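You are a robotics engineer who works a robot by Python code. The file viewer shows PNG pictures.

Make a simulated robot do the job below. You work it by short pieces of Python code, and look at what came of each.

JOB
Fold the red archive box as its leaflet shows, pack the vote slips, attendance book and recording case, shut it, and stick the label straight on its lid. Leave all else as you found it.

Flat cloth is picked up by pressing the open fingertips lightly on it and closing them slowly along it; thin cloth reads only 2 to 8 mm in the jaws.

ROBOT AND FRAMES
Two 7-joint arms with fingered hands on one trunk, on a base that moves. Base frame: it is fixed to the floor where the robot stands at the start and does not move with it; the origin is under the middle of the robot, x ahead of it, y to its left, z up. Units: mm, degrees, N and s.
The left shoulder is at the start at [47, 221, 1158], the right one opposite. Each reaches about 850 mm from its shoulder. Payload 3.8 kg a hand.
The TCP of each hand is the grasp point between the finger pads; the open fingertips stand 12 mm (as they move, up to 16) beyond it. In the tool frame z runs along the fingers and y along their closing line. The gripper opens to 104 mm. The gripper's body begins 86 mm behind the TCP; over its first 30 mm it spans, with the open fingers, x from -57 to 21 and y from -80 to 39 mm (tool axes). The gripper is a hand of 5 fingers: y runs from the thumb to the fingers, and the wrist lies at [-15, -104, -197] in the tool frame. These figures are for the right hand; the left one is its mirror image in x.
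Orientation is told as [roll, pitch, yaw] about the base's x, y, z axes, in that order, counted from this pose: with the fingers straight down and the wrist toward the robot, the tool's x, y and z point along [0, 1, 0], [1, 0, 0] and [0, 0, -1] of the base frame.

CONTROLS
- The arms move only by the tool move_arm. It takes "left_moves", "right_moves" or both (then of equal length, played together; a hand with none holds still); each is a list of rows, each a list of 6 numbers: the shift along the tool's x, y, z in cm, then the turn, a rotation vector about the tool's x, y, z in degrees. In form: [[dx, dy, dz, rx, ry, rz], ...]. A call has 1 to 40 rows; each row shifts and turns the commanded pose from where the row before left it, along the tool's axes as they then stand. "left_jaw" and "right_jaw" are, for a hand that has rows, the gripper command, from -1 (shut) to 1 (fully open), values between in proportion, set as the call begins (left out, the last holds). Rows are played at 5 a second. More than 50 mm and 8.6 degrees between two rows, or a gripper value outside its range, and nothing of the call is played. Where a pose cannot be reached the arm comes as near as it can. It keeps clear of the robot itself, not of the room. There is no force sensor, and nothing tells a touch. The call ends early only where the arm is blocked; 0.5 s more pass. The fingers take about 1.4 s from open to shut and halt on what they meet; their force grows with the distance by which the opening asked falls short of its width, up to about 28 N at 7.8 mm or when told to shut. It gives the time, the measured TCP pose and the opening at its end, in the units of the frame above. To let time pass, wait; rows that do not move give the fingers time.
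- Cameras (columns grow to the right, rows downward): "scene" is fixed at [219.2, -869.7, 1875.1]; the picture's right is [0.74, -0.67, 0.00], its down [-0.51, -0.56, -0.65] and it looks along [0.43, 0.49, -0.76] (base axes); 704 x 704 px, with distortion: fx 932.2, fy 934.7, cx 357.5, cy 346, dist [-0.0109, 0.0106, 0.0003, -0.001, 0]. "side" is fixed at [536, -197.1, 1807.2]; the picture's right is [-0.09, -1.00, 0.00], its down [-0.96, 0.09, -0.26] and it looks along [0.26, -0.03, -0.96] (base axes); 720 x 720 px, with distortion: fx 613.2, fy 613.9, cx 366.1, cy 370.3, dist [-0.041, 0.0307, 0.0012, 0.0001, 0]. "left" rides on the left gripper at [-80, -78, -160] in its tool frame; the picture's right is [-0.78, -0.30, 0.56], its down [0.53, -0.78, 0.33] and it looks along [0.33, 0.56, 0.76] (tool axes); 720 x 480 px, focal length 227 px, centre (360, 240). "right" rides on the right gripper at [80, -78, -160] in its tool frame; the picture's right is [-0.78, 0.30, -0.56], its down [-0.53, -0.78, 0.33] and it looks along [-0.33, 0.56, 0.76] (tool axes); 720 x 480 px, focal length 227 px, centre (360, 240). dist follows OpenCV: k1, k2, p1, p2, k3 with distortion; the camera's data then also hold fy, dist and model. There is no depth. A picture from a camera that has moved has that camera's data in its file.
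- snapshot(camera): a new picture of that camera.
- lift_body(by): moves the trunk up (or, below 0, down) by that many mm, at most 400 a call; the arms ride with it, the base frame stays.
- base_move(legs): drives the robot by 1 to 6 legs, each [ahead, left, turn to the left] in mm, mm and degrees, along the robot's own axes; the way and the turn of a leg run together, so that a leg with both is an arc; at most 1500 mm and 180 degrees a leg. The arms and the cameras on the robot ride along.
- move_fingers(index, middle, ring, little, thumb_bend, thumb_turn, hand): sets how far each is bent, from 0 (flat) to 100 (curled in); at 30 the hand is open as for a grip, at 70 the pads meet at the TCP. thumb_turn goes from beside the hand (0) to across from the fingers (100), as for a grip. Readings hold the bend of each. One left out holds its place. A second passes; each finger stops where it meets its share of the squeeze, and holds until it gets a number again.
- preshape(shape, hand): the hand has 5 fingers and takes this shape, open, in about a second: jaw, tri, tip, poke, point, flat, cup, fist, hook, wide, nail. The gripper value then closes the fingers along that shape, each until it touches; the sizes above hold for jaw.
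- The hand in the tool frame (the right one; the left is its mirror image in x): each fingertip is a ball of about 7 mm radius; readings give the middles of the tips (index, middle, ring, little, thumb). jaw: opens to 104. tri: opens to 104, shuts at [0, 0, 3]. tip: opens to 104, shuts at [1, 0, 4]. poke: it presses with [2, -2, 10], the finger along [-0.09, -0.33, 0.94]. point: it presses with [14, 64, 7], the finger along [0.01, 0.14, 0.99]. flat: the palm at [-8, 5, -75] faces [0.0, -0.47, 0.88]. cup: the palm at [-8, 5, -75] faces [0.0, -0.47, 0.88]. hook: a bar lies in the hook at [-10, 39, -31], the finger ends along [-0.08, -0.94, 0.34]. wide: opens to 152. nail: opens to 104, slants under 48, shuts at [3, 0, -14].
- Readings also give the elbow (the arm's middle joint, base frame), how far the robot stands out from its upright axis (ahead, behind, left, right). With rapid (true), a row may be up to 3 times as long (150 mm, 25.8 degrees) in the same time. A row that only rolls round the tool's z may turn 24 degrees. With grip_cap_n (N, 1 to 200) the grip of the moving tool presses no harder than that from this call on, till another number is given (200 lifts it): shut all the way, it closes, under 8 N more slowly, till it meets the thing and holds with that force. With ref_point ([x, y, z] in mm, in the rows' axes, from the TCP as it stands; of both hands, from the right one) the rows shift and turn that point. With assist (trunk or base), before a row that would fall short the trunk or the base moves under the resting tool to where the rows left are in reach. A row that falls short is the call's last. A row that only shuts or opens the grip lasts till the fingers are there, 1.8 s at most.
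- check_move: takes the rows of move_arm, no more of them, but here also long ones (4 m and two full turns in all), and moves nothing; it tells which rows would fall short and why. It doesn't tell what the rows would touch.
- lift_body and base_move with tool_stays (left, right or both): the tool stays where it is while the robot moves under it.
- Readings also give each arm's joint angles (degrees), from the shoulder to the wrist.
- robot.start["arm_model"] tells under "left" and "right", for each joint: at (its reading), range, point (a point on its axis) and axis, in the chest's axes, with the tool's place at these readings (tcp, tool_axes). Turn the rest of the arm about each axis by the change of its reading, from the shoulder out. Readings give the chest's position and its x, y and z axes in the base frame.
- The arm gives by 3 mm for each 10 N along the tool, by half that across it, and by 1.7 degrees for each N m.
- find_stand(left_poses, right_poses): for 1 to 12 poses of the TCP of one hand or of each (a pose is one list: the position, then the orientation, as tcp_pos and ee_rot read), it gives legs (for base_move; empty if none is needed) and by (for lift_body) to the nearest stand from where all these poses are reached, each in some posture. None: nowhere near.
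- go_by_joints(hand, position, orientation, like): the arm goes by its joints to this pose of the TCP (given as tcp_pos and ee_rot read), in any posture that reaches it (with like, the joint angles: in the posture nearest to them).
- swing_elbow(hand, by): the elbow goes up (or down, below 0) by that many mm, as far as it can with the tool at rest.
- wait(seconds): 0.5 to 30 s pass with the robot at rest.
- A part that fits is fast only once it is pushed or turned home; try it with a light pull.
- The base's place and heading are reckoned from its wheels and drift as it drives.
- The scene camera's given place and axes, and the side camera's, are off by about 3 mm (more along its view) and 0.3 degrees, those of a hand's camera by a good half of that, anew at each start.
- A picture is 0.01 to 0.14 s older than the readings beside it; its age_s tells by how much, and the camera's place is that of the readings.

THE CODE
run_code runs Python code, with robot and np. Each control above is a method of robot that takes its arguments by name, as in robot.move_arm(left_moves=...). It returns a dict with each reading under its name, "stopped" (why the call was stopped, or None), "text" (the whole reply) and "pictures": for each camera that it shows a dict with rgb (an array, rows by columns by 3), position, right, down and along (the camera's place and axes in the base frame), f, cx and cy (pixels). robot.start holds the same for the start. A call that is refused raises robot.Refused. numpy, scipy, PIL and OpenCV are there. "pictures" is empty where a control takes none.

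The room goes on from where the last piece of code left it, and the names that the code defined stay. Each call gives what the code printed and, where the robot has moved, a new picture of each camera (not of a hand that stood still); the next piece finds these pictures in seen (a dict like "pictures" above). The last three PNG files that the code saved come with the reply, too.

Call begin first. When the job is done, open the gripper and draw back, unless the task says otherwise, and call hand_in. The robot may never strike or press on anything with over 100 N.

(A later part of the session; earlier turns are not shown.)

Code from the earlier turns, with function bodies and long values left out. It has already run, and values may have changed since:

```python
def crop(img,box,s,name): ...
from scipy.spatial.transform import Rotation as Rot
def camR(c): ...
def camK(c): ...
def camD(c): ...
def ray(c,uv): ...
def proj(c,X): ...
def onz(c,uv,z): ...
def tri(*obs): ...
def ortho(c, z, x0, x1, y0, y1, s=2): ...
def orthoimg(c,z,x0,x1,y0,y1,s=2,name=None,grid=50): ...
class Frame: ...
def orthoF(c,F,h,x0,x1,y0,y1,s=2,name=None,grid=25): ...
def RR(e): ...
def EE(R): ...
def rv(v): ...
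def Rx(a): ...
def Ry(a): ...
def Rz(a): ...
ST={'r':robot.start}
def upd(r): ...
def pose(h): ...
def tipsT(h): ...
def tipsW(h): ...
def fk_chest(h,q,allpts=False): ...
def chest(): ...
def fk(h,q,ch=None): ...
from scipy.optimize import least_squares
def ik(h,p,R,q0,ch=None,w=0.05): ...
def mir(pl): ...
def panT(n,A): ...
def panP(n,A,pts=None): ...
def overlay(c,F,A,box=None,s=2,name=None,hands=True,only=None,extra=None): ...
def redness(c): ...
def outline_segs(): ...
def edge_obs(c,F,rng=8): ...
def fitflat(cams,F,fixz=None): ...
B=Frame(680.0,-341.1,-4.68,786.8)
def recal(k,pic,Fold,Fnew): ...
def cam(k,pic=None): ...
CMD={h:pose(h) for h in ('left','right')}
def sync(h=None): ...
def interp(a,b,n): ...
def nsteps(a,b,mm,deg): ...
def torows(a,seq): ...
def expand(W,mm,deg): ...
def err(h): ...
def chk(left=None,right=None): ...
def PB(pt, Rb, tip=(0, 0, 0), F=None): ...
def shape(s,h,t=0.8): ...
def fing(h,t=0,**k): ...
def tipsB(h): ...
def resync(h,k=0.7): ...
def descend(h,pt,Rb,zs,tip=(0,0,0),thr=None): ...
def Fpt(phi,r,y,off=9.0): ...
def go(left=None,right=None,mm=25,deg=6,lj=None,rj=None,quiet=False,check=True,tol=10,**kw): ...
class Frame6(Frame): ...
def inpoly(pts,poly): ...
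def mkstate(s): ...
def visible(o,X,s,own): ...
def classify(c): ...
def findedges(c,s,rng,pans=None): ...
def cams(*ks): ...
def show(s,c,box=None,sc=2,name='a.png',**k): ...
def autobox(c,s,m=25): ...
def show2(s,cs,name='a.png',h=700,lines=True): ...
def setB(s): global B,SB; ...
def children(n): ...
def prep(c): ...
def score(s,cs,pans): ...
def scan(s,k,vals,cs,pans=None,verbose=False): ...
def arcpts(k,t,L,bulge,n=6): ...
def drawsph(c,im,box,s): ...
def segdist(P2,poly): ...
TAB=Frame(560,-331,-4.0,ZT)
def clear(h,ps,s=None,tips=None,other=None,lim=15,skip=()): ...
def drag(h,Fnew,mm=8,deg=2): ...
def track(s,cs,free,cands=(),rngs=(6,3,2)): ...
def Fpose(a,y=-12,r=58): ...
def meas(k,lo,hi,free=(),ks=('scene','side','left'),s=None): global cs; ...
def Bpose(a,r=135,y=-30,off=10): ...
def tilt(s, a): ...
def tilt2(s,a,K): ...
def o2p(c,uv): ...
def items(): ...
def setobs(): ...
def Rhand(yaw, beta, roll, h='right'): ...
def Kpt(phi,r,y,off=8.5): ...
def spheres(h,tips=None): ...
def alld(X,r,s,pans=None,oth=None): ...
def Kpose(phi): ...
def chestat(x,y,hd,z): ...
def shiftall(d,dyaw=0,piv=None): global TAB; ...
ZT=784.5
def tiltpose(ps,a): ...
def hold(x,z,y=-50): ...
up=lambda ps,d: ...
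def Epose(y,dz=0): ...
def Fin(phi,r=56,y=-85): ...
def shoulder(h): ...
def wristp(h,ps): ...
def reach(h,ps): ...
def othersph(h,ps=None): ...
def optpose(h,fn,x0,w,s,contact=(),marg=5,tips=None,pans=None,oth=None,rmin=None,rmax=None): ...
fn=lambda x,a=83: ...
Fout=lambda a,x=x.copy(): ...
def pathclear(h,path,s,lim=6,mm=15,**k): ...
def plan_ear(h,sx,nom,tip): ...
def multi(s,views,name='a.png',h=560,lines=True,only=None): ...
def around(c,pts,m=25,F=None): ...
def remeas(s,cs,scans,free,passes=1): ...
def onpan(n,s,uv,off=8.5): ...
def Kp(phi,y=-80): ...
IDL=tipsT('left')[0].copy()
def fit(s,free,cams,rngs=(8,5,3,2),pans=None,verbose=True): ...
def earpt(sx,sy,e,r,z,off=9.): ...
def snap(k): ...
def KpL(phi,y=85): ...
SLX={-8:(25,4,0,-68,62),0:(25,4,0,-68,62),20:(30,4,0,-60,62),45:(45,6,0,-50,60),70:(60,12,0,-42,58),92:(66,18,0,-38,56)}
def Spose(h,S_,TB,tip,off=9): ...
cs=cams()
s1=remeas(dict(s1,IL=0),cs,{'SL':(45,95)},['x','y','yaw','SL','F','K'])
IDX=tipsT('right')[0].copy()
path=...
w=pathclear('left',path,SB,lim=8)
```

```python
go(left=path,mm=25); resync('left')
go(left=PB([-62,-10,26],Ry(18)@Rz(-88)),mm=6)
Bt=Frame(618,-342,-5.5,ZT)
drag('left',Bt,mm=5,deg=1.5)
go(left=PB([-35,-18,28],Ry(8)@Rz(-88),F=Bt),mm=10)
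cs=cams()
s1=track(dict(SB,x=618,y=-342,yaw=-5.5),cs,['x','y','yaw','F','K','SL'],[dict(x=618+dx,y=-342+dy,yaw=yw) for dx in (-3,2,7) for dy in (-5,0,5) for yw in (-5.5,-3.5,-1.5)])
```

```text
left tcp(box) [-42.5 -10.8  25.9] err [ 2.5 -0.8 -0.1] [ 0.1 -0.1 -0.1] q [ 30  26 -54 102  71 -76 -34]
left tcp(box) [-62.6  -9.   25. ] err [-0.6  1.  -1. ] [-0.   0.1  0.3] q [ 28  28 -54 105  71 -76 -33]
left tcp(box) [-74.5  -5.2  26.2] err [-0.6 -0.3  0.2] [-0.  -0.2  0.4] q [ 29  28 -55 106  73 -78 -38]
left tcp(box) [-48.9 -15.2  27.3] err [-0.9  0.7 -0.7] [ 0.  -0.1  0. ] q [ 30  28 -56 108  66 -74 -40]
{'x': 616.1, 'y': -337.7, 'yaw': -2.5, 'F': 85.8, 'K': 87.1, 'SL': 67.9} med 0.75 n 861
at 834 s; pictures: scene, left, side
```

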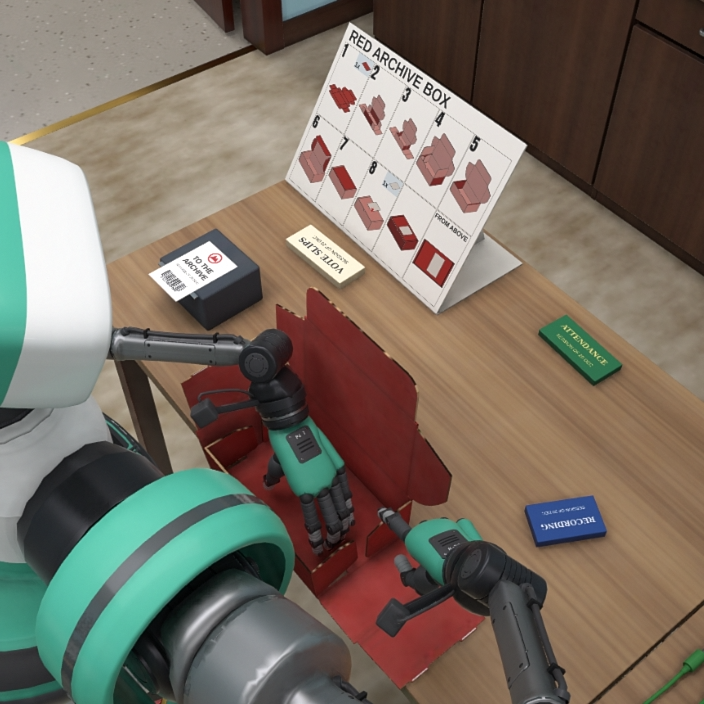

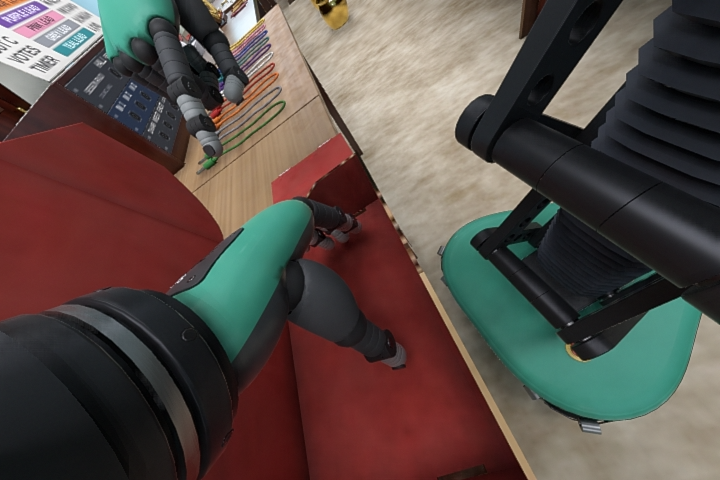

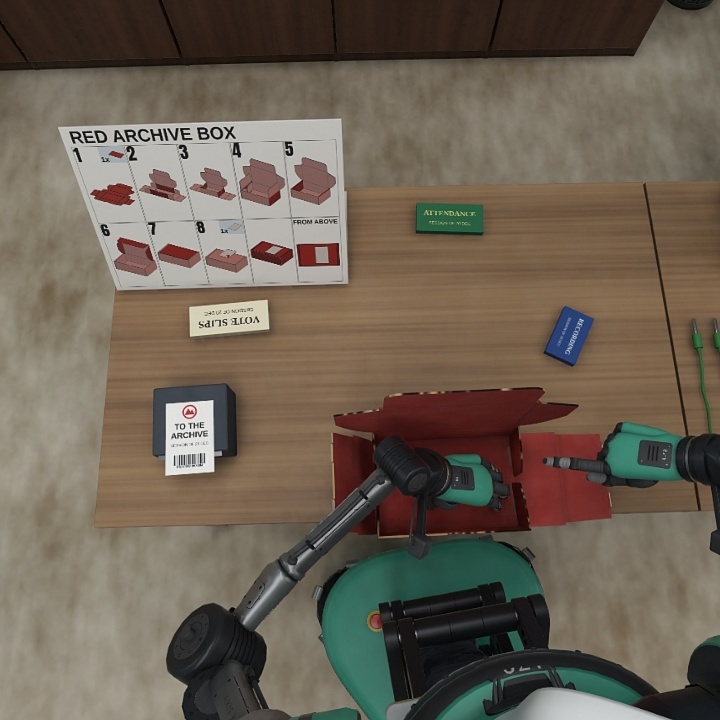

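```python
setB(s1)
go(left=[PB([-52,-18,26],Ry(18)@Rz(-92)),PB([-64,-18,26],Ry(18)@Rz(-93))],mm=5)
go(left=[PB([-30,-24,28],Ry(5)@Rz(-88))],mm=10)
cs=cams()
s1=track(SB,cs,['x','y','yaw','F','K','SL'],[dict(x=SB['x']+dx,yaw=SB['yaw']+yw) for dx in (-6,-3,0) for yw in (-4,-2,0)]); setB(s1)
print('table edge at y=-180:',B.l(TAB.w([0,TAB.l(B.w([-60,-180,0]))[1],0])))
go(left=PB([-12,-26,22],Rz(-87)),mm=12); resync('left'); descend('left',[-12,-26],Rz(-87),[13,1.5])
for a in (-8,0,10,20,45,70,90): print(a,round(reach('right',Spose('right',a,SLX,IDX))),clear('right',Spose('right',a,SLX,IDX),dict(SB,SR=max(a,0)),lim=6))
path=[PB([-40,-190,70],Rhand(62,20,0),IDX),PB([-105,-185,35],Rhand(42,10,0),IDX),PB([-102,-185,-18],Rhand(28,4,0),IDX),Spose('right',-8,SLX,IDX)]
w=pathclear('right',path,SB,lim=5); t=chk(right=path)
```

```text
left tcp(box) [-65.3 -17.9  26.2] err [-1.3  0.1  0.2] [0.  0.  0.4] q [ 29  28 -56 105  74 -78 -40]
left tcp(box) [-30.  -23.3  26.8] err [ 0.   0.7 -1.2] [-0.1  0.2  0.3] q [ 28  29 -56 110  62 -71 -37]
{'x': 613.9, 'y': -338.0, 'yaw': -3.7, 'F': 85.6, 'K': 87.3, 'SL': 67.9} med 0.64 n 788
table edge at y=-180: [ -53.4 -180.     0. ]
left tcp(box) [-13.3 -25.   21.5] err [-1.3  1.  -0.5] [-0.1  0.1 -0.1] q [ 28  29 -57 110  59 -68 -39]
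13 [-0.8  0.4  0.7] [11.1  9.8 14.2 32.5 10.7]
1.5 [-0.3 -1.4  6.5] [ 6.6  6.   9.9 28.3  5.8]
-8 383 {}
0 375 {'SR': ('f0', -0.7), 'rR': ('f0', 3.7)}
10 365 {'SR': ('f0', -0.5), 'rR': ('f0', 3.2)}
20 356 {'SR': ('f0', 0.0), 'rR': ('f0', 1.8), 'IR': ('f0', 5.7)}
45 340 {'SR': ('tip0', 1.2), 'rR': ('f0', 5.9)}
70 329 {'SR': ('tip0', 1.2)}
90 317 {'eFR': ('tip0', 5.2), 'SR': ('tip0', 1.2)}
path {} reach 295 389
right hand would fall short: row 2, 3, 4 (row 2: joint 3, 5 at its end (1 is at the shoulder); short by 60.0 mm and 13.0 degrees; another posture of the arm reaches the last pose; with assist the robot looks for a place from which the rows are in reach)
right fingertips at the last pose, as now bent (base frame): [[534.0, -509.0, 767.0], [440.0, -568.0, 756.0], [441.0, -584.0, 760.0], [444.0, -595.0, 763.0], [474.0, -525.0, 743.0]]
at 840 s; pictures: scene, left, side
```

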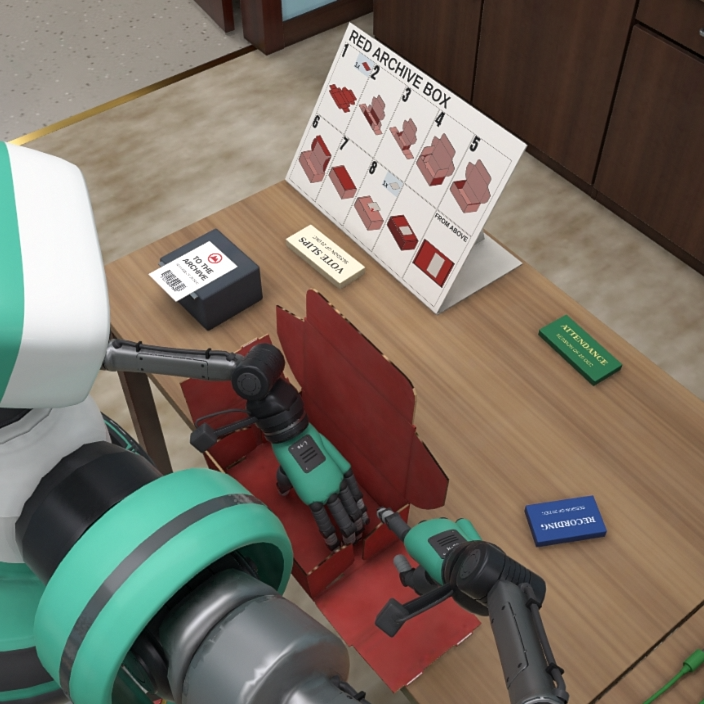

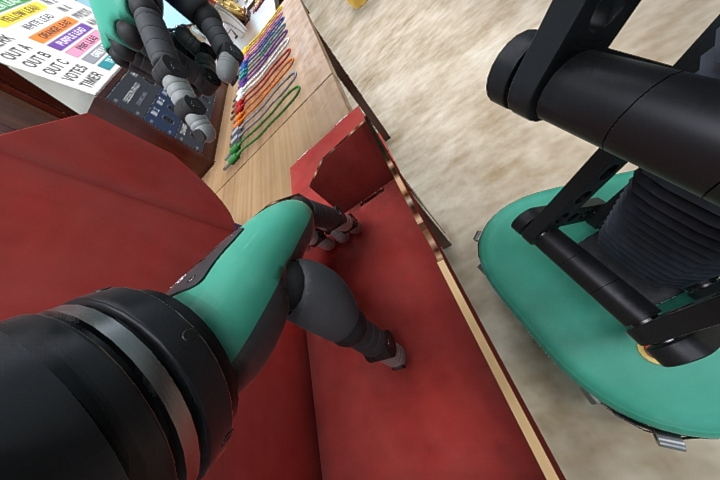

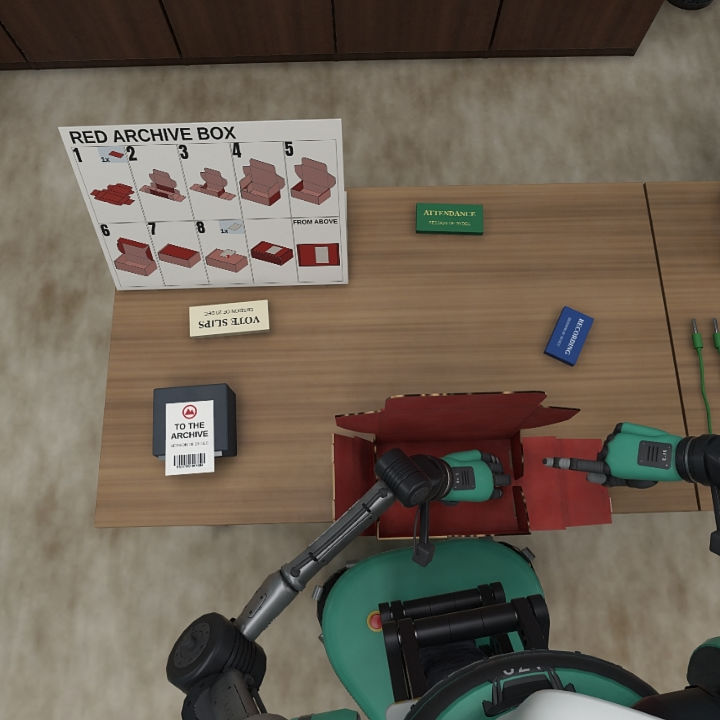

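```python
print(ST['r']['right_elbow'])
r=upd(robot.swing_elbow(hand='right',by=-160)); print(r['right_elbow'],r['right_joint angles'],err('right')); resync('right')
seq=expand({'right':path},15,6)['right']
print(robot.check_move(right_moves=torows(CMD['right'],seq))['text'])
```

```text
[380.8, -854.0, 1281.8]
[332.1, -861.0, 1188.5] [116.8, 100.4, -138.0, 133.2, 94.0, -44.1, -42.3] (array([-2.3,  0.8, -1.4]), array([ 0.,  0., -0.]))
right hand would fall short: row 11, 12, 13, 14, 15, 16, 17, 18, 19, 20, 21, 22, 23 (row 11: joint 3 at its end (1 is at the shoulder); short by 4.0 mm and 1.0 degrees; another posture of the arm reaches the last pose; with assist the robot looks for a place from which the rows are in reach)
right fingertips at the last pose, as now bent (base frame): [[534.0, -509.0, 769.0], [441.0, -569.0, 757.0], [443.0, -584.0, 760.0], [446.0, -596.0, 764.0], [475.0, -526.0, 744.0]]
at 844 s; pictures: scene, left, side
```

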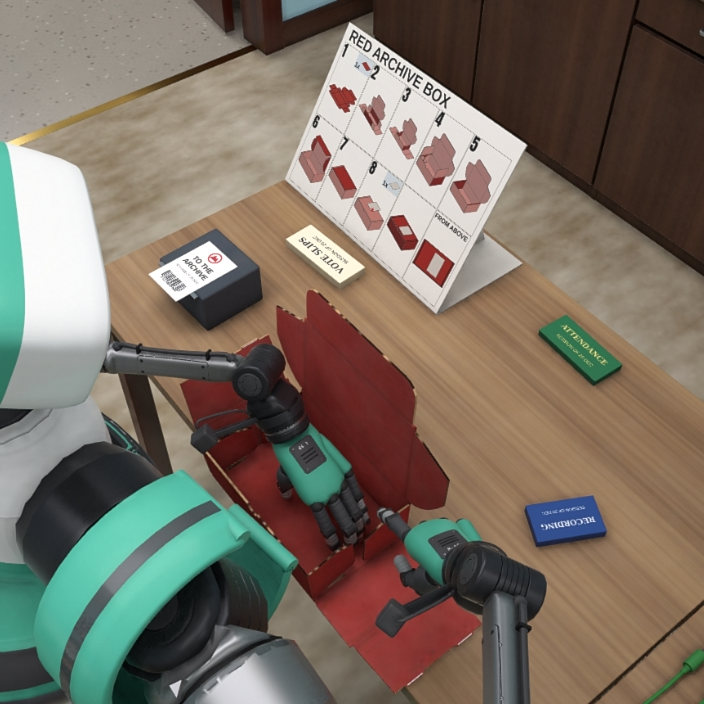

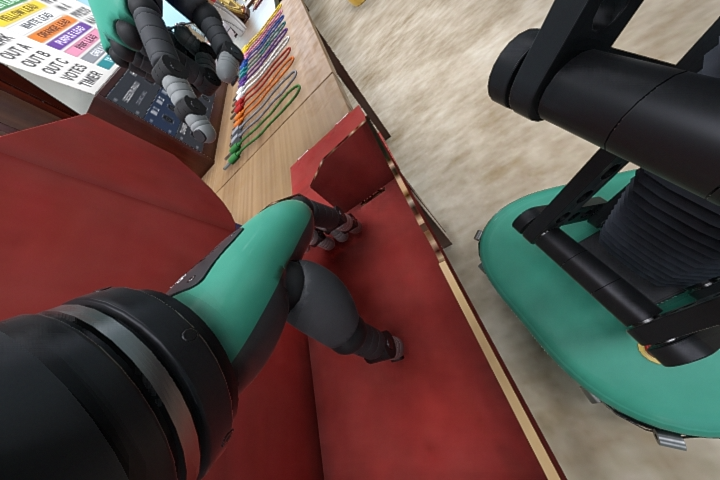

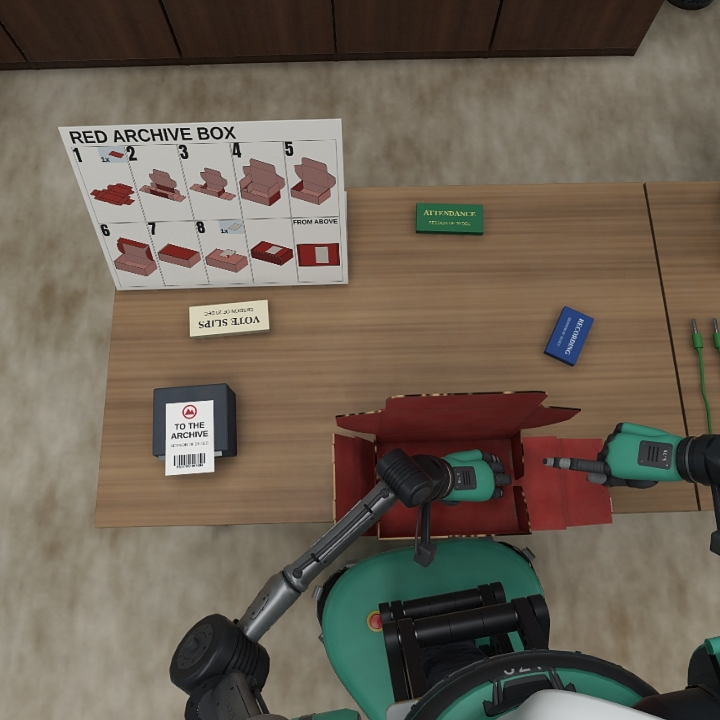

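```python
def jsim(h,q0,q1,s=None,n=12):
    worst={}; ps=[]
    for t in np.linspace(0,1,n):
        p,R,pts=fk(h,np.array(q0)*(1-t)+np.array(q1)*t); ps.append(B.l(p))
        for a,b in clear(h,(p,R),s or SB,lim=50).items():
            if a not in worst or b[1]<worst[a][1]: worst[a]=b
    ps=np.array(ps); print('tcp range',ps.min(0),ps.max(0),worst)
def gj(h,ps,like):
    r=upd(robot.go_by_joints(hand=h,position=[float(v) for v in ps[0]],orientation=[float(v) for v in EE(ps[1])],like=[float(v) for v in like])); CMD[h]=ps
    print(h,err(h),r[h+'_joint angles'])
pa=PB([-20,-270,110],Rhand(62,15,0),IDX)
go(right=[PB([-10,-230,125],Rhand(68,22,0),IDX),pa],mm=25)
q1,e=ik('right',*pa,[-35,55,5,118,95,-50,-70]); print(q1,e,B.l(fk('right',q1)[2][3]))
jsim('right',ST['r']['right_joint angles'],q1)
```

```text
right tcp(box) [ -52.6 -353.1   65.8] err [-0.3 -0.5  1.1] [-0.   0.  -0.2] q [ 106  132 -134  122  120  -48  -87]
[-56.1  35.1  41.8 121.7 103.5 -63.4 -80.2] 0.04688545950360848 [-427.1 -457.   306.9]
tcp range [ -52.6 -391.1   64.7] [   9.1 -153.9  105.5] {'dR': ('f3', 23.4), 'lid': ('f3', 42.3)}
at 848 s; pictures: scene, right, side
```

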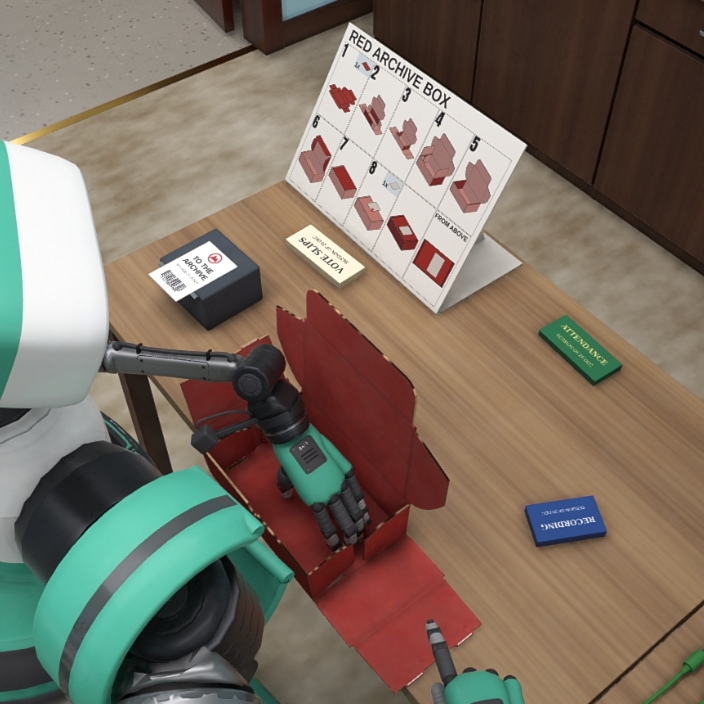

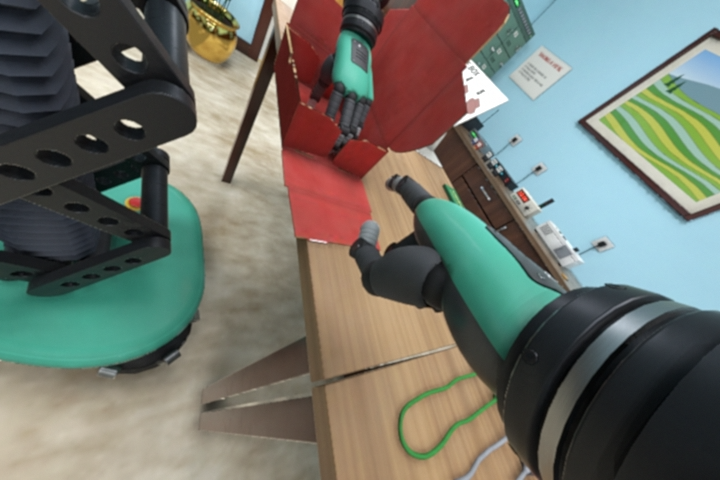

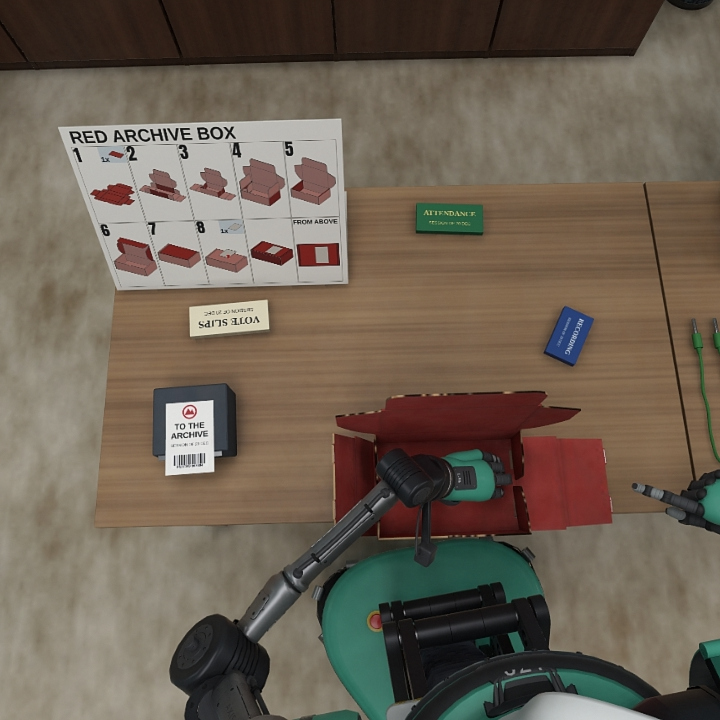

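```python
qc=np.array(ST['r']['right_joint angles']); 
qA=np.array([100,90,-135,122,100,-42,-55.]); qB=qA+[-125,0,125,0,0,0,0]
for q in (qA,qB): p,R,_=fk('right',q); print(B.l(p),EE(R),clear('right',(p,R),SB,lim=60))
jsim('right',qc,qA); jsim('right',qA,qB)
pb=PB([-60,-220,80],Rhand(50,12,0),IDX); qC,e=ik('right',*pb,[-35,50,0,120,95,-40,-70]); print(qC,e); jsim('right',qB,qC)
```

```text
[ -29.3 -275.1   30.1] [ 7.3  8.2 79.1] {'table': ('tip0', 35.6), 'eFR': ('tip0', 56.3), 'SR': ('tip0', 34.8), 'rR': ('tip0', 37.4), 'IR': ('tip0', 39.8)}
[ -29.4 -275.1   30.1] [ 7.3  8.2 79.1] {'table': ('tip0', 35.7), 'eFR': ('tip0', 56.2), 'SR': ('tip0', 34.9), 'rR': ('tip0', 37.5), 'IR': ('tip0', 39.8)}
tcp range [ -52.6 -352.1   30.1] [ -29.3 -275.1   67.5] {'table': ('tip0', 35.6), 'SR': ('tip0', 34.8), 'rR': ('tip0', 37.4), 'IR': ('tip0', 39.8)}
tcp range [ -29.4 -275.1   30.1] [ -29.3 -275.1   30.1] {'table': ('tip0', 35.6), 'SR': ('tip0', 34.8), 'rR': ('tip0', 37.4), 'IR': ('tip0', 39.7)}
[-64.   16.5  32.6 131.3  94.5 -51.  -83.1] 0.07952432501244633
tcp range [-107.1 -292.1   28.1] [ -29.4 -196.4   39. ] {'table': ('tip0', 35.7), 'SR': ('tip0', 34.9), 'rR': ('tip0', 37.5), 'IR': ('tip0', 39.8), 'F': ('tip0', 31.1), 'eKR': ('tip0', 40.1), 'eFR': ('tip0', -3.3), 'hand:f0': ('tip0', 36.1)}
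at 848 s; pictures: none, as the robot has not moved
```

```python
qA=np.array([106,90,-136,118,105,-42,-62.]); qB=qA+[-128,0,128,0,0,0,0]
p,R,_=fk('right',qA); print(B.l(p),EE(R)); jsim('right',qc,qA)
gj('right',(p,R),qA)
gj('right',(p,R),qB)
resync('right')
path=[PB([-40,-200,65],Rhand(62,18,0),IDX),PB([-105,-185,35],Rhand(42,10,0),IDX),PB([-102,-185,-18],Rhand(28,4,0),IDX),Spose('right',-8,SLX,IDX)]
w=pathclear('right',path,SB,lim=5)
seq=expand({'right':path},15,6)['right']
print(robot.check_move(right_moves=torows(CMD['right'],seq))['text'])
```

```text
[  18.8 -287.2   47.5] [ 1.6  6.  78.6]
tcp range [ -52.6 -352.1   47.5] [  18.8 -287.2   67.5] {}
right (array([-1.1, -0.8,  0.5]), array([ 0.1,  0. , -0. ])) [104.2, 90.3, -133.8, 118.3, 104.9, -42.3, -61.9]
right (array([-1.3, -0.3,  0.3]), array([-0.3,  0.2, -0.1])) [104.9, 89.7, -135.2, 117.9, 104.8, -41.8, -61.7]
path {} reach 315 392
right hand would fall short: row 10, 11, 12, 13, 14, 15, 16, 17, 18, 19, 20, 21, 22 (row 10: joint 3, 5 at its end (1 is at the shoulder); short by 10.0 mm and 2.0 degrees; another posture of the arm reaches the last pose; with assist the robot looks for a place from which the rows are in reach)
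right fingertips at the last pose, as now bent (base frame): [[535.0, -508.0, 767.0], [442.0, -568.0, 755.0], [444.0, -584.0, 759.0], [447.0, -595.0, 762.0], [476.0, -525.0, 742.0]]
at 858 s; pictures: scene, right, side
```

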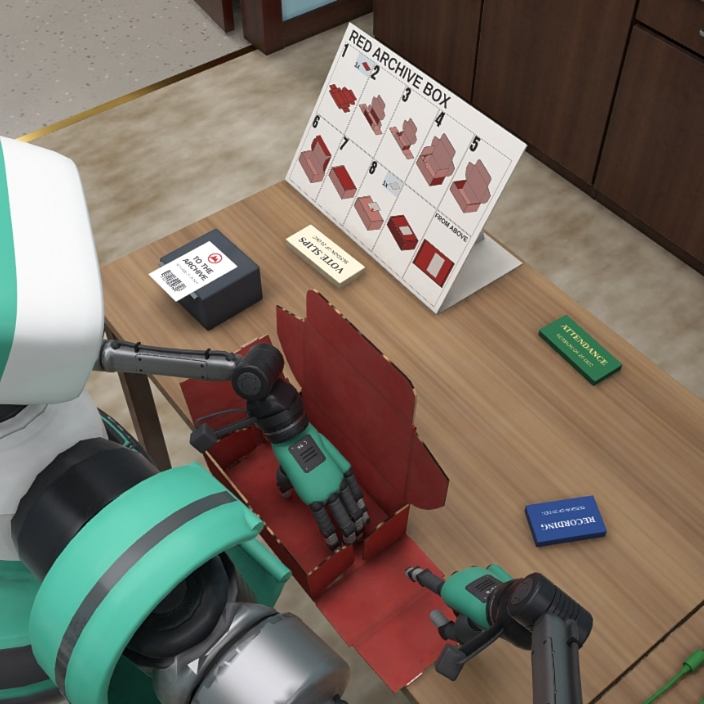

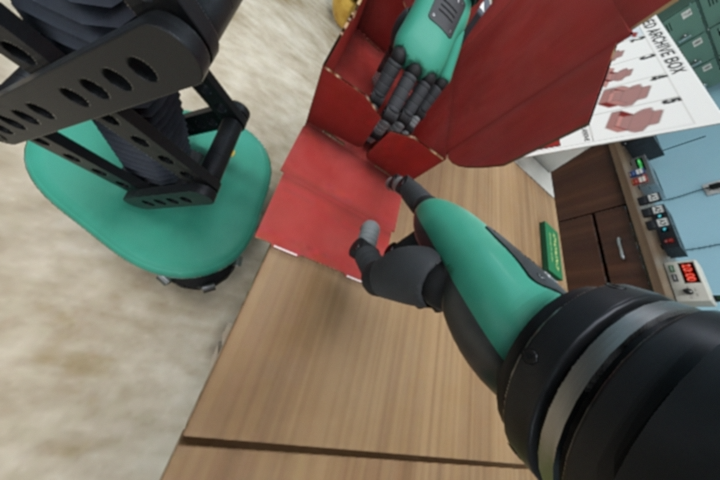

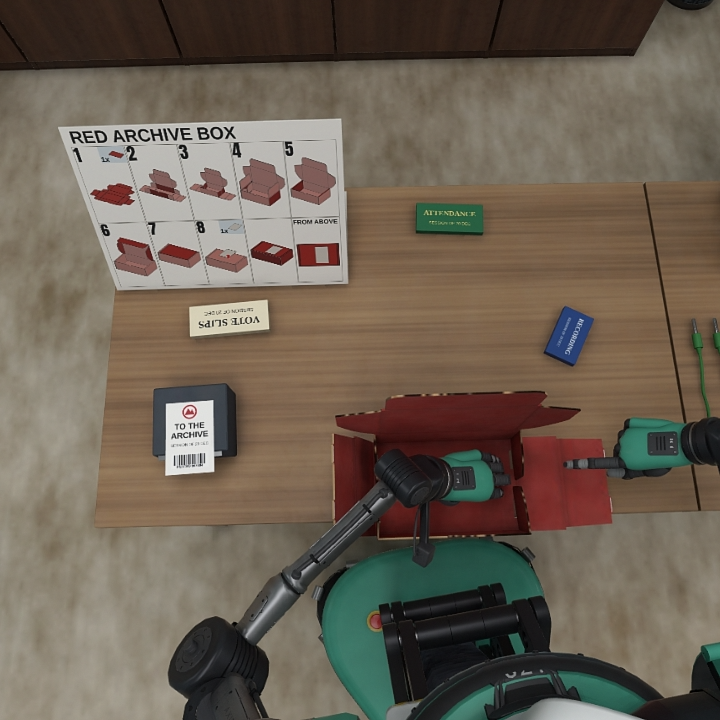

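```python
qc=np.array(ST['r']['right_joint angles'])
pb=PB([-10,-215,95],Rhand(72,22,0),IDX); qC,e=ik('right',*pb,[-25,65,-5,120,95,-45,-62],w=0.3); print(qC,e); jsim('right',qc,qC)
```

```text
[-49.8  49.4  31.4 124.   94.9 -60.6 -69.6] 2.104331565237985
tcp range [ -27.7 -305.7   47.1] [  19.  -123.8   80.3] {'eKR': ('tip0', 20.7), 'eFR': ('tip0', 7.1), 'dR': ('f3', 15.4), 'hand:f1': ('tip0', 25.0), 'F': ('tip0', 48.4), 'K': ('f3', 45.8), 'lid': ('f3', 25.6), 'hand:f0': ('tip0', 16.9), 'hand:palm': ('tip0', 16.7)}
at 858 s; pictures: none, as the robot has not moved
```

```python
def ikfix(h,p,R,q0,j,val):
    def f(q):
        pp,RR_,_=fk(h,q); return np.r_[pp-p,np.degrees(Rot.from_matrix(R.T@RR_).as_rotvec())*3,5*(q[j]-val),0.01*(q-q0)]
    s=least_squares(f,np.array(q0,float)); return s.x,np.linalg.norm(s.fun[:6])
pc=PB([10,-225,85],Rhand(80,28,0),IDX)
for v in (82,75):
    qC,e=ikfix('right',*pc,[-35,v,5,120,100,-45,-62],1,v); print(qC,e); jsim('right',qc,qC)
```

```text
[-121.8   81.7   89.   117.4  122.2  -39.4  -81. ] 1.982685486235595
tcp range [   2.  -320.8   45.6] [  16.9 -247.4   59.9] {'eKR': ('tip0', 34.0), 'eFR': ('tip0', 37.9)}
[-65.3  75.   39.5 117.8 109.1 -49.  -74.3] 0.00924789007239287
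tcp range [   3.4 -321.3   47.1] [  18.1 -226.8   60.7] {'eKR': ('tip0', 21.4), 'eFR': ('tip0', 23.7), 'dR': ('palm', 42.5), 'hand:f1': ('tip0', 43.9)}
at 858 s; pictures: none, as the robot has not moved
```

```python
qT=np.array([-5,78,-16,116,103,-45,-62.]); p,R,_=fk('right',qT); print(B.l(p),EE(R)); jsim('right',qc,qT)
gj('right',(p,R),qT); resync('right')
w=pathclear('right',path,SB,lim=5)
seq=expand({'right':path},15,6)['right']
print(robot.check_move(right_moves=torows(CMD['right'],seq))['text'])
```

```text
[  64.4 -239.4   75.6] [-3.  -4.1 76.4]
tcp range [  16.9 -287.4   47.1] [  64.4 -227.2   75.6] {'eKR': ('tip0', 21.3), 'dR': ('tip0', 4.9), 'K': ('tip0', 32.0), 'lid': ('tip0', 26.7)}
right (array([ 1.3,  0.3, -0.1]), array([0.1, 0.1, 0.2])) [-5.4, 76.9, -15.7, 115.6, 102.2, -45.5, -62.3]
path {} reach 318 395
every row is in reach
right fingertips at the last pose, as now bent (base frame): [[533.0, -509.0, 767.0], [440.0, -568.0, 755.0], [442.0, -584.0, 759.0], [444.0, -595.0, 763.0], [474.0, -525.0, 742.0]]
at 866 s; pictures: scene, right, side
```

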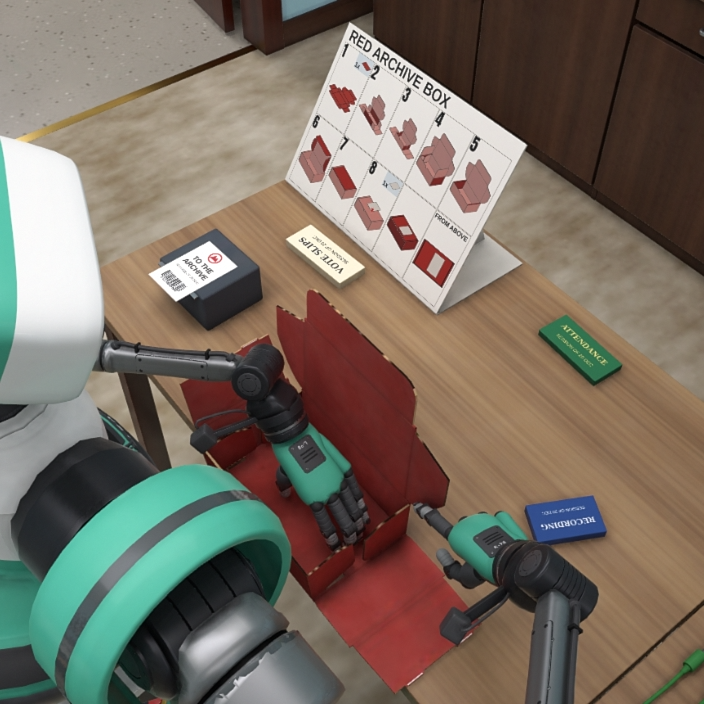

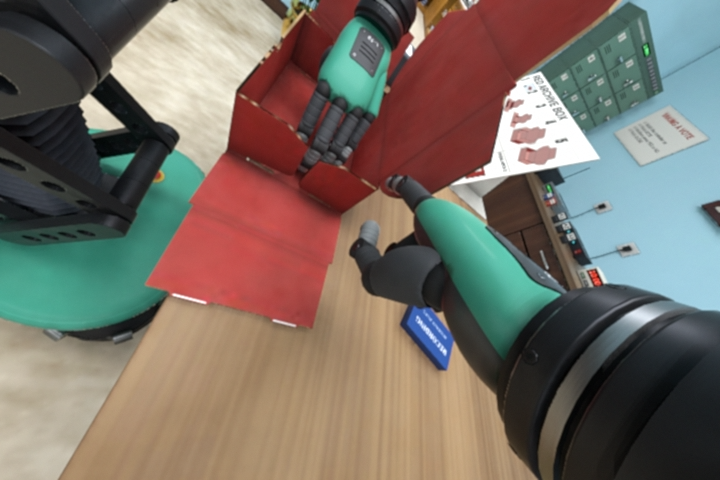

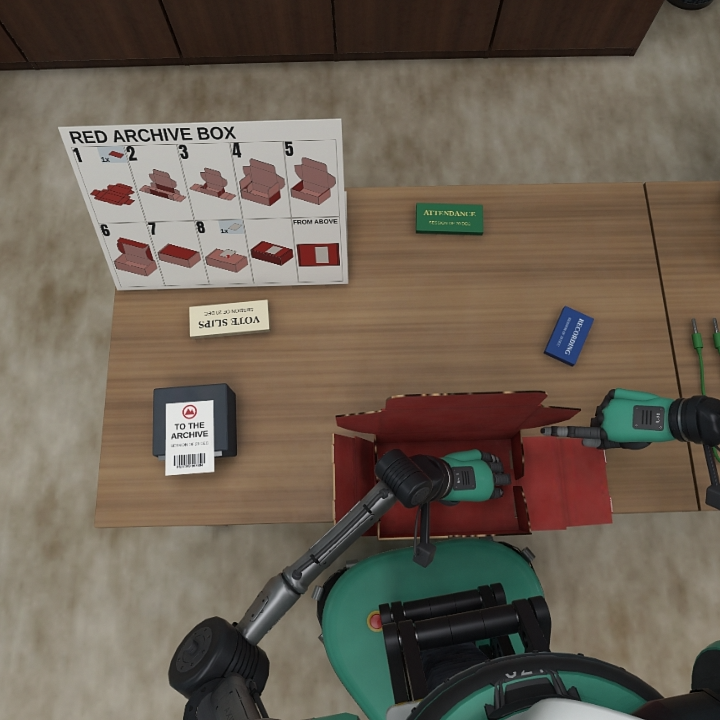

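```python
go(right=path,mm=15); resync('right')
go(right=[Spose('right',a,SLX,IDX,8) for a in (0,10,20,28,36,45)],mm=6)
cs=cams('side','left','right'); s1=remeas(SB,cs,{'SR':(0,70)},['x','y','yaw','SR'])
assert s1['SR']>30
go(right=[Spose('right',a,SLX,IDX,8) for a in (52,60,68,76,83,88,90)],mm=6)
upd(robot.wait(seconds=1))
cs=cams(); print(tipsT('right')[0],tipsB('right')[0],err('left'))
s1=remeas(SB,cs,{'SR':(60,100)},['x','y','yaw','SR'])
```

```text
right tcp(box) [-134.  -220.3  -79.5] err [ 0.2 -1.  -0.7] [-0.2  0.1 -0.2] q [ -61    1    9  114  119  -25 -124]
right tcp(box) [-100.4 -228.   -21.7] err [-1.1  0.8  0. ] [ 0.  -0.1 -0.4] q [ -64   32   10  124  114  -21 -101]
{'x': 611.2, 'y': -337.8, 'yaw': -3.6, 'SR': 51.2} med 0.86 n 476
right tcp(box) [ -64.2 -211.8   15.3] err [-1.5  0.9  0.6] [ 0.4 -0.5 -0.2] q [-56  64  10 129  92 -27 -64]
[ 12.3  94.  -24. ] [ -40.5 -128.3   57.3] (array([ 0.6, -1.9,  7.6]), array([-1.4, -0.7,  0.2]))
{'x': 613.6, 'y': -336.9, 'yaw': -4.9, 'SR': 90.7} med 0.94 n 695
at 889 s; pictures: scene, right, side
```

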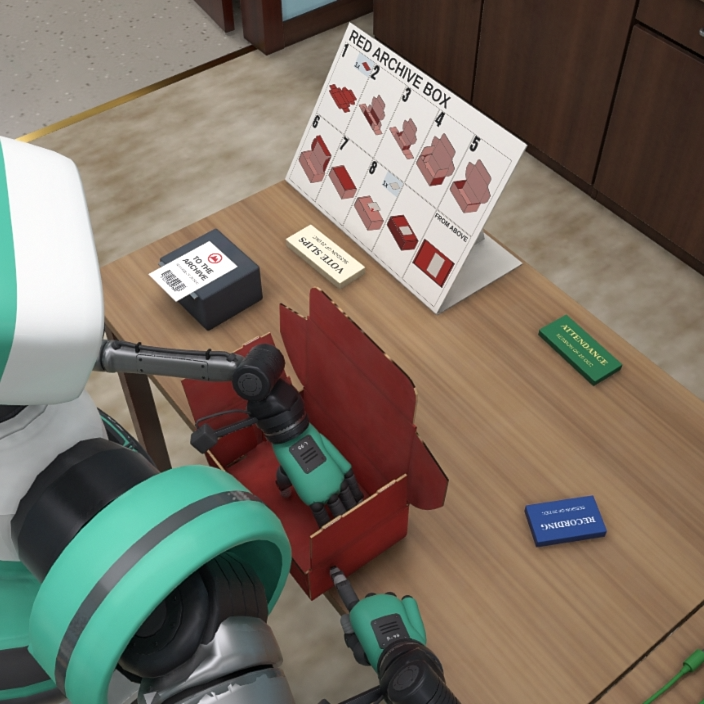

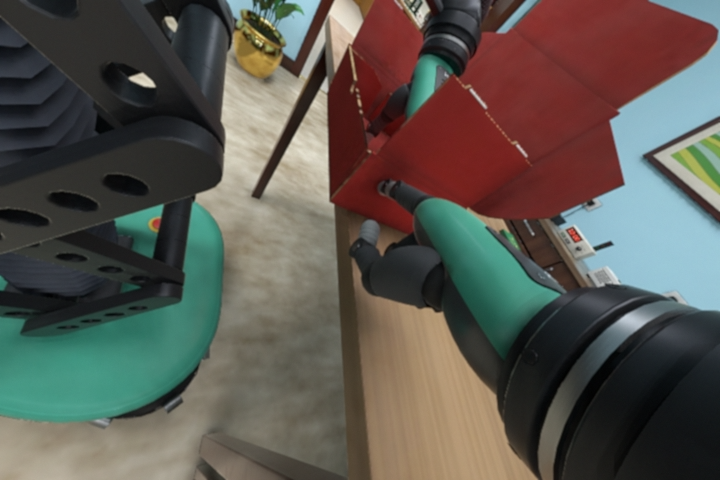

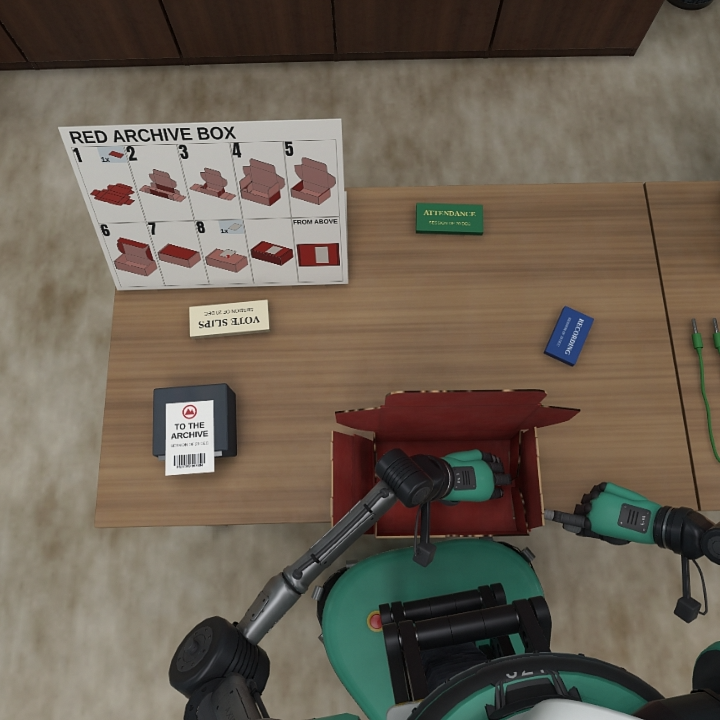

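```python
upd(robot.wait(seconds=30)); upd(robot.wait(seconds=15))
go(right=[Spose('right',a,SLX,IDX,8) for a in (83,76,68,58,48)],mm=8)
cs=cams()
s1=remeas(s1,cs,{'SR':(45,95)},['x','y','yaw','SR','F','K']); setB(s1)
def Fo(phi): return PB(onpan('F',{'F':phi},(-74.5-56,-80),10.5),Rhand(45,8,-10),IDX)
path=[PB([-100,-160,45],Rhand(45,8,0),IDX),PB([-106,-100,52],Rhand(45,8,-10),IDX),Fo(72)]
w=pathclear('right',path,SB,lim=5); assert not w
print(clear('right',Fo(90),dict(SB,F=90),lim=8))
go(right=path,mm=15); resync('right')
go(right=[Fo(a) for a in (82,87,91)],mm=4); upd(robot.wait(seconds=3)); print(tipsB('right')[0])
go(right=[Fo(a) for a in (82,72)],mm=6)
cs=cams()
s1=remeas(SB,cs,{'F':(76,98)},['x','y','yaw','SR','F','K']); setB(s1)
```

```text
right tcp(box) [ -97.  -228.1  -18.7] err [-0.2  0.8 -0.3] [ 0.  -0.1 -0.1] q [-63  31  11 124 108 -24 -96]
{'x': 615.7, 'y': -332.5, 'yaw': -6.5, 'SR': 59.9, 'F': 82.9, 'K': 85.0} med 0.52 n 755
path {} reach 296 338
{'F': ('tip0', 4.9)}
right hand would fall short: row 7, 8, 9, 10, 11 (row 7: the arm would meet the robot's body; short by 8.0 mm and 2.0 degrees; no clear posture reaches the last pose from here; it does with the base 71.0 mm ahead and 71.0 to the left; it does with the tool turned by [-9.0, 11.0, -3.0] degrees about the base axes; with assist the robot looks for a place from which the rows are in reach)
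right fingertips at the last pose, as now bent (base frame): [[503.0, -398.0, 834.0], [434.0, -485.0, 835.0], [440.0, -498.0, 841.0], [446.0, -508.0, 847.0], [453.0, -437.0, 814.0]]
Traceback (most recent call last):
  File "code88", line 10, in <module>
    go(right=path,mm=15); resync('right')
    ~~^^^^^^^^^^^^^^^^^^
  File "code17", line 12, in go
    if not t.startswith('every row is in reach'): print(t[:900]); raise RuntimeError('not in reach')
                                                                  ^^^^^^^^^^^^^^^^^^^^^^^^^^^^^^^^^^
RuntimeError: not in reach
at 943 s; pictures: scene, right, side
```

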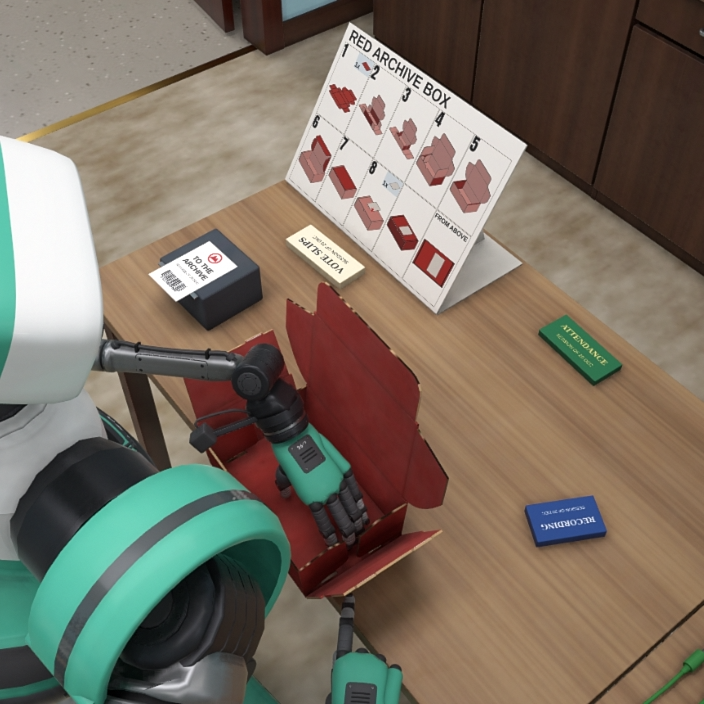

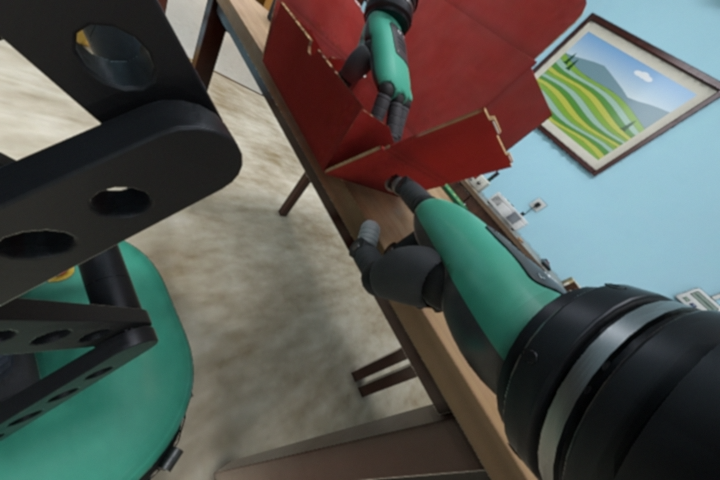

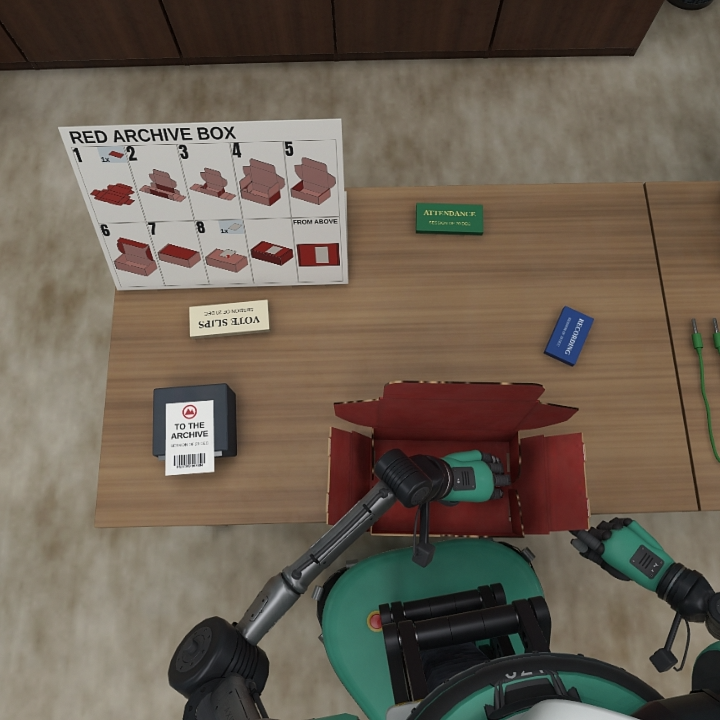

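```python
def Fo(phi): return PB(onpan('F',{'F':phi},(-74.5-56,-95),10),Rhand(64,10,-8),IDX)
path=[PB([-60,-185,38],Rhand(48,6,0),IDX),PB([-102,-180,45],Rhand(58,8,0),IDX),PB([-110,-120,52],Rhand(64,10,-8),IDX),Fo(70)]
w=pathclear('right',path,SB,lim=5)
for a in (83,91): print(clear('right',Fo(a),dict(SB,F=a),lim=8))
```

```text
path {} reach 302 347
{'F': ('tip0', 4.8)}
{'F': ('tip0', 4.4)}
at 943 s; pictures: none, as the robot has not moved
```

```python
def Fo(phi): return PB(onpan('F',{'F':phi},(-74.5-56,-95),7),Rhand(64,10,-8),IDX)
go(right=path,mm=15); resync('right')
go(right=[Fo(a) for a in (80,86,90)],mm=4); upd(robot.wait(seconds=1)); print(tipsB('right')[0])
go(right=[Fo(a) for a in (82,70)],mm=6)
cs=cams()
s1=remeas(SB,cs,{'F':(76,98)},['x','y','yaw','SR','F','K','eFR','eKR']); setB(s1)
multi(s1,[(cs[1],(315,365,605,555)),(cs[2],(200,60,620,480))],h=600)
```

```text
right tcp(box) [-122.7 -178.     0.5] err [-0.4  0.5  2. ] [ 0.1 -0.3 -0.2] q [-61  13   9 134  76 -42 -93]
right tcp(box) [-101.5 -178.2    2.8] err [-0.8  0.3 -2.5] [ 0.1 -0.3  0. ] q [-57  15  10 133  74 -44 -88]
[-83.9 -94.   53.6]
right tcp(box) [-119.6 -176.4   -1.7] err [-0.2  2.1 -1.2] [ 0.1 -0.2 -0.2] q [-61  13   9 134  75 -43 -93]
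{'x': 616.3, 'y': -332.1, 'yaw': -6.5, 'SR': 59.7, 'F': 91.9, 'K': 84.9, 'eFR': 96.5, 'eKR': 91.8} med 0.53 n 650
at 955 s; pictures: scene, right, side, a.png
```

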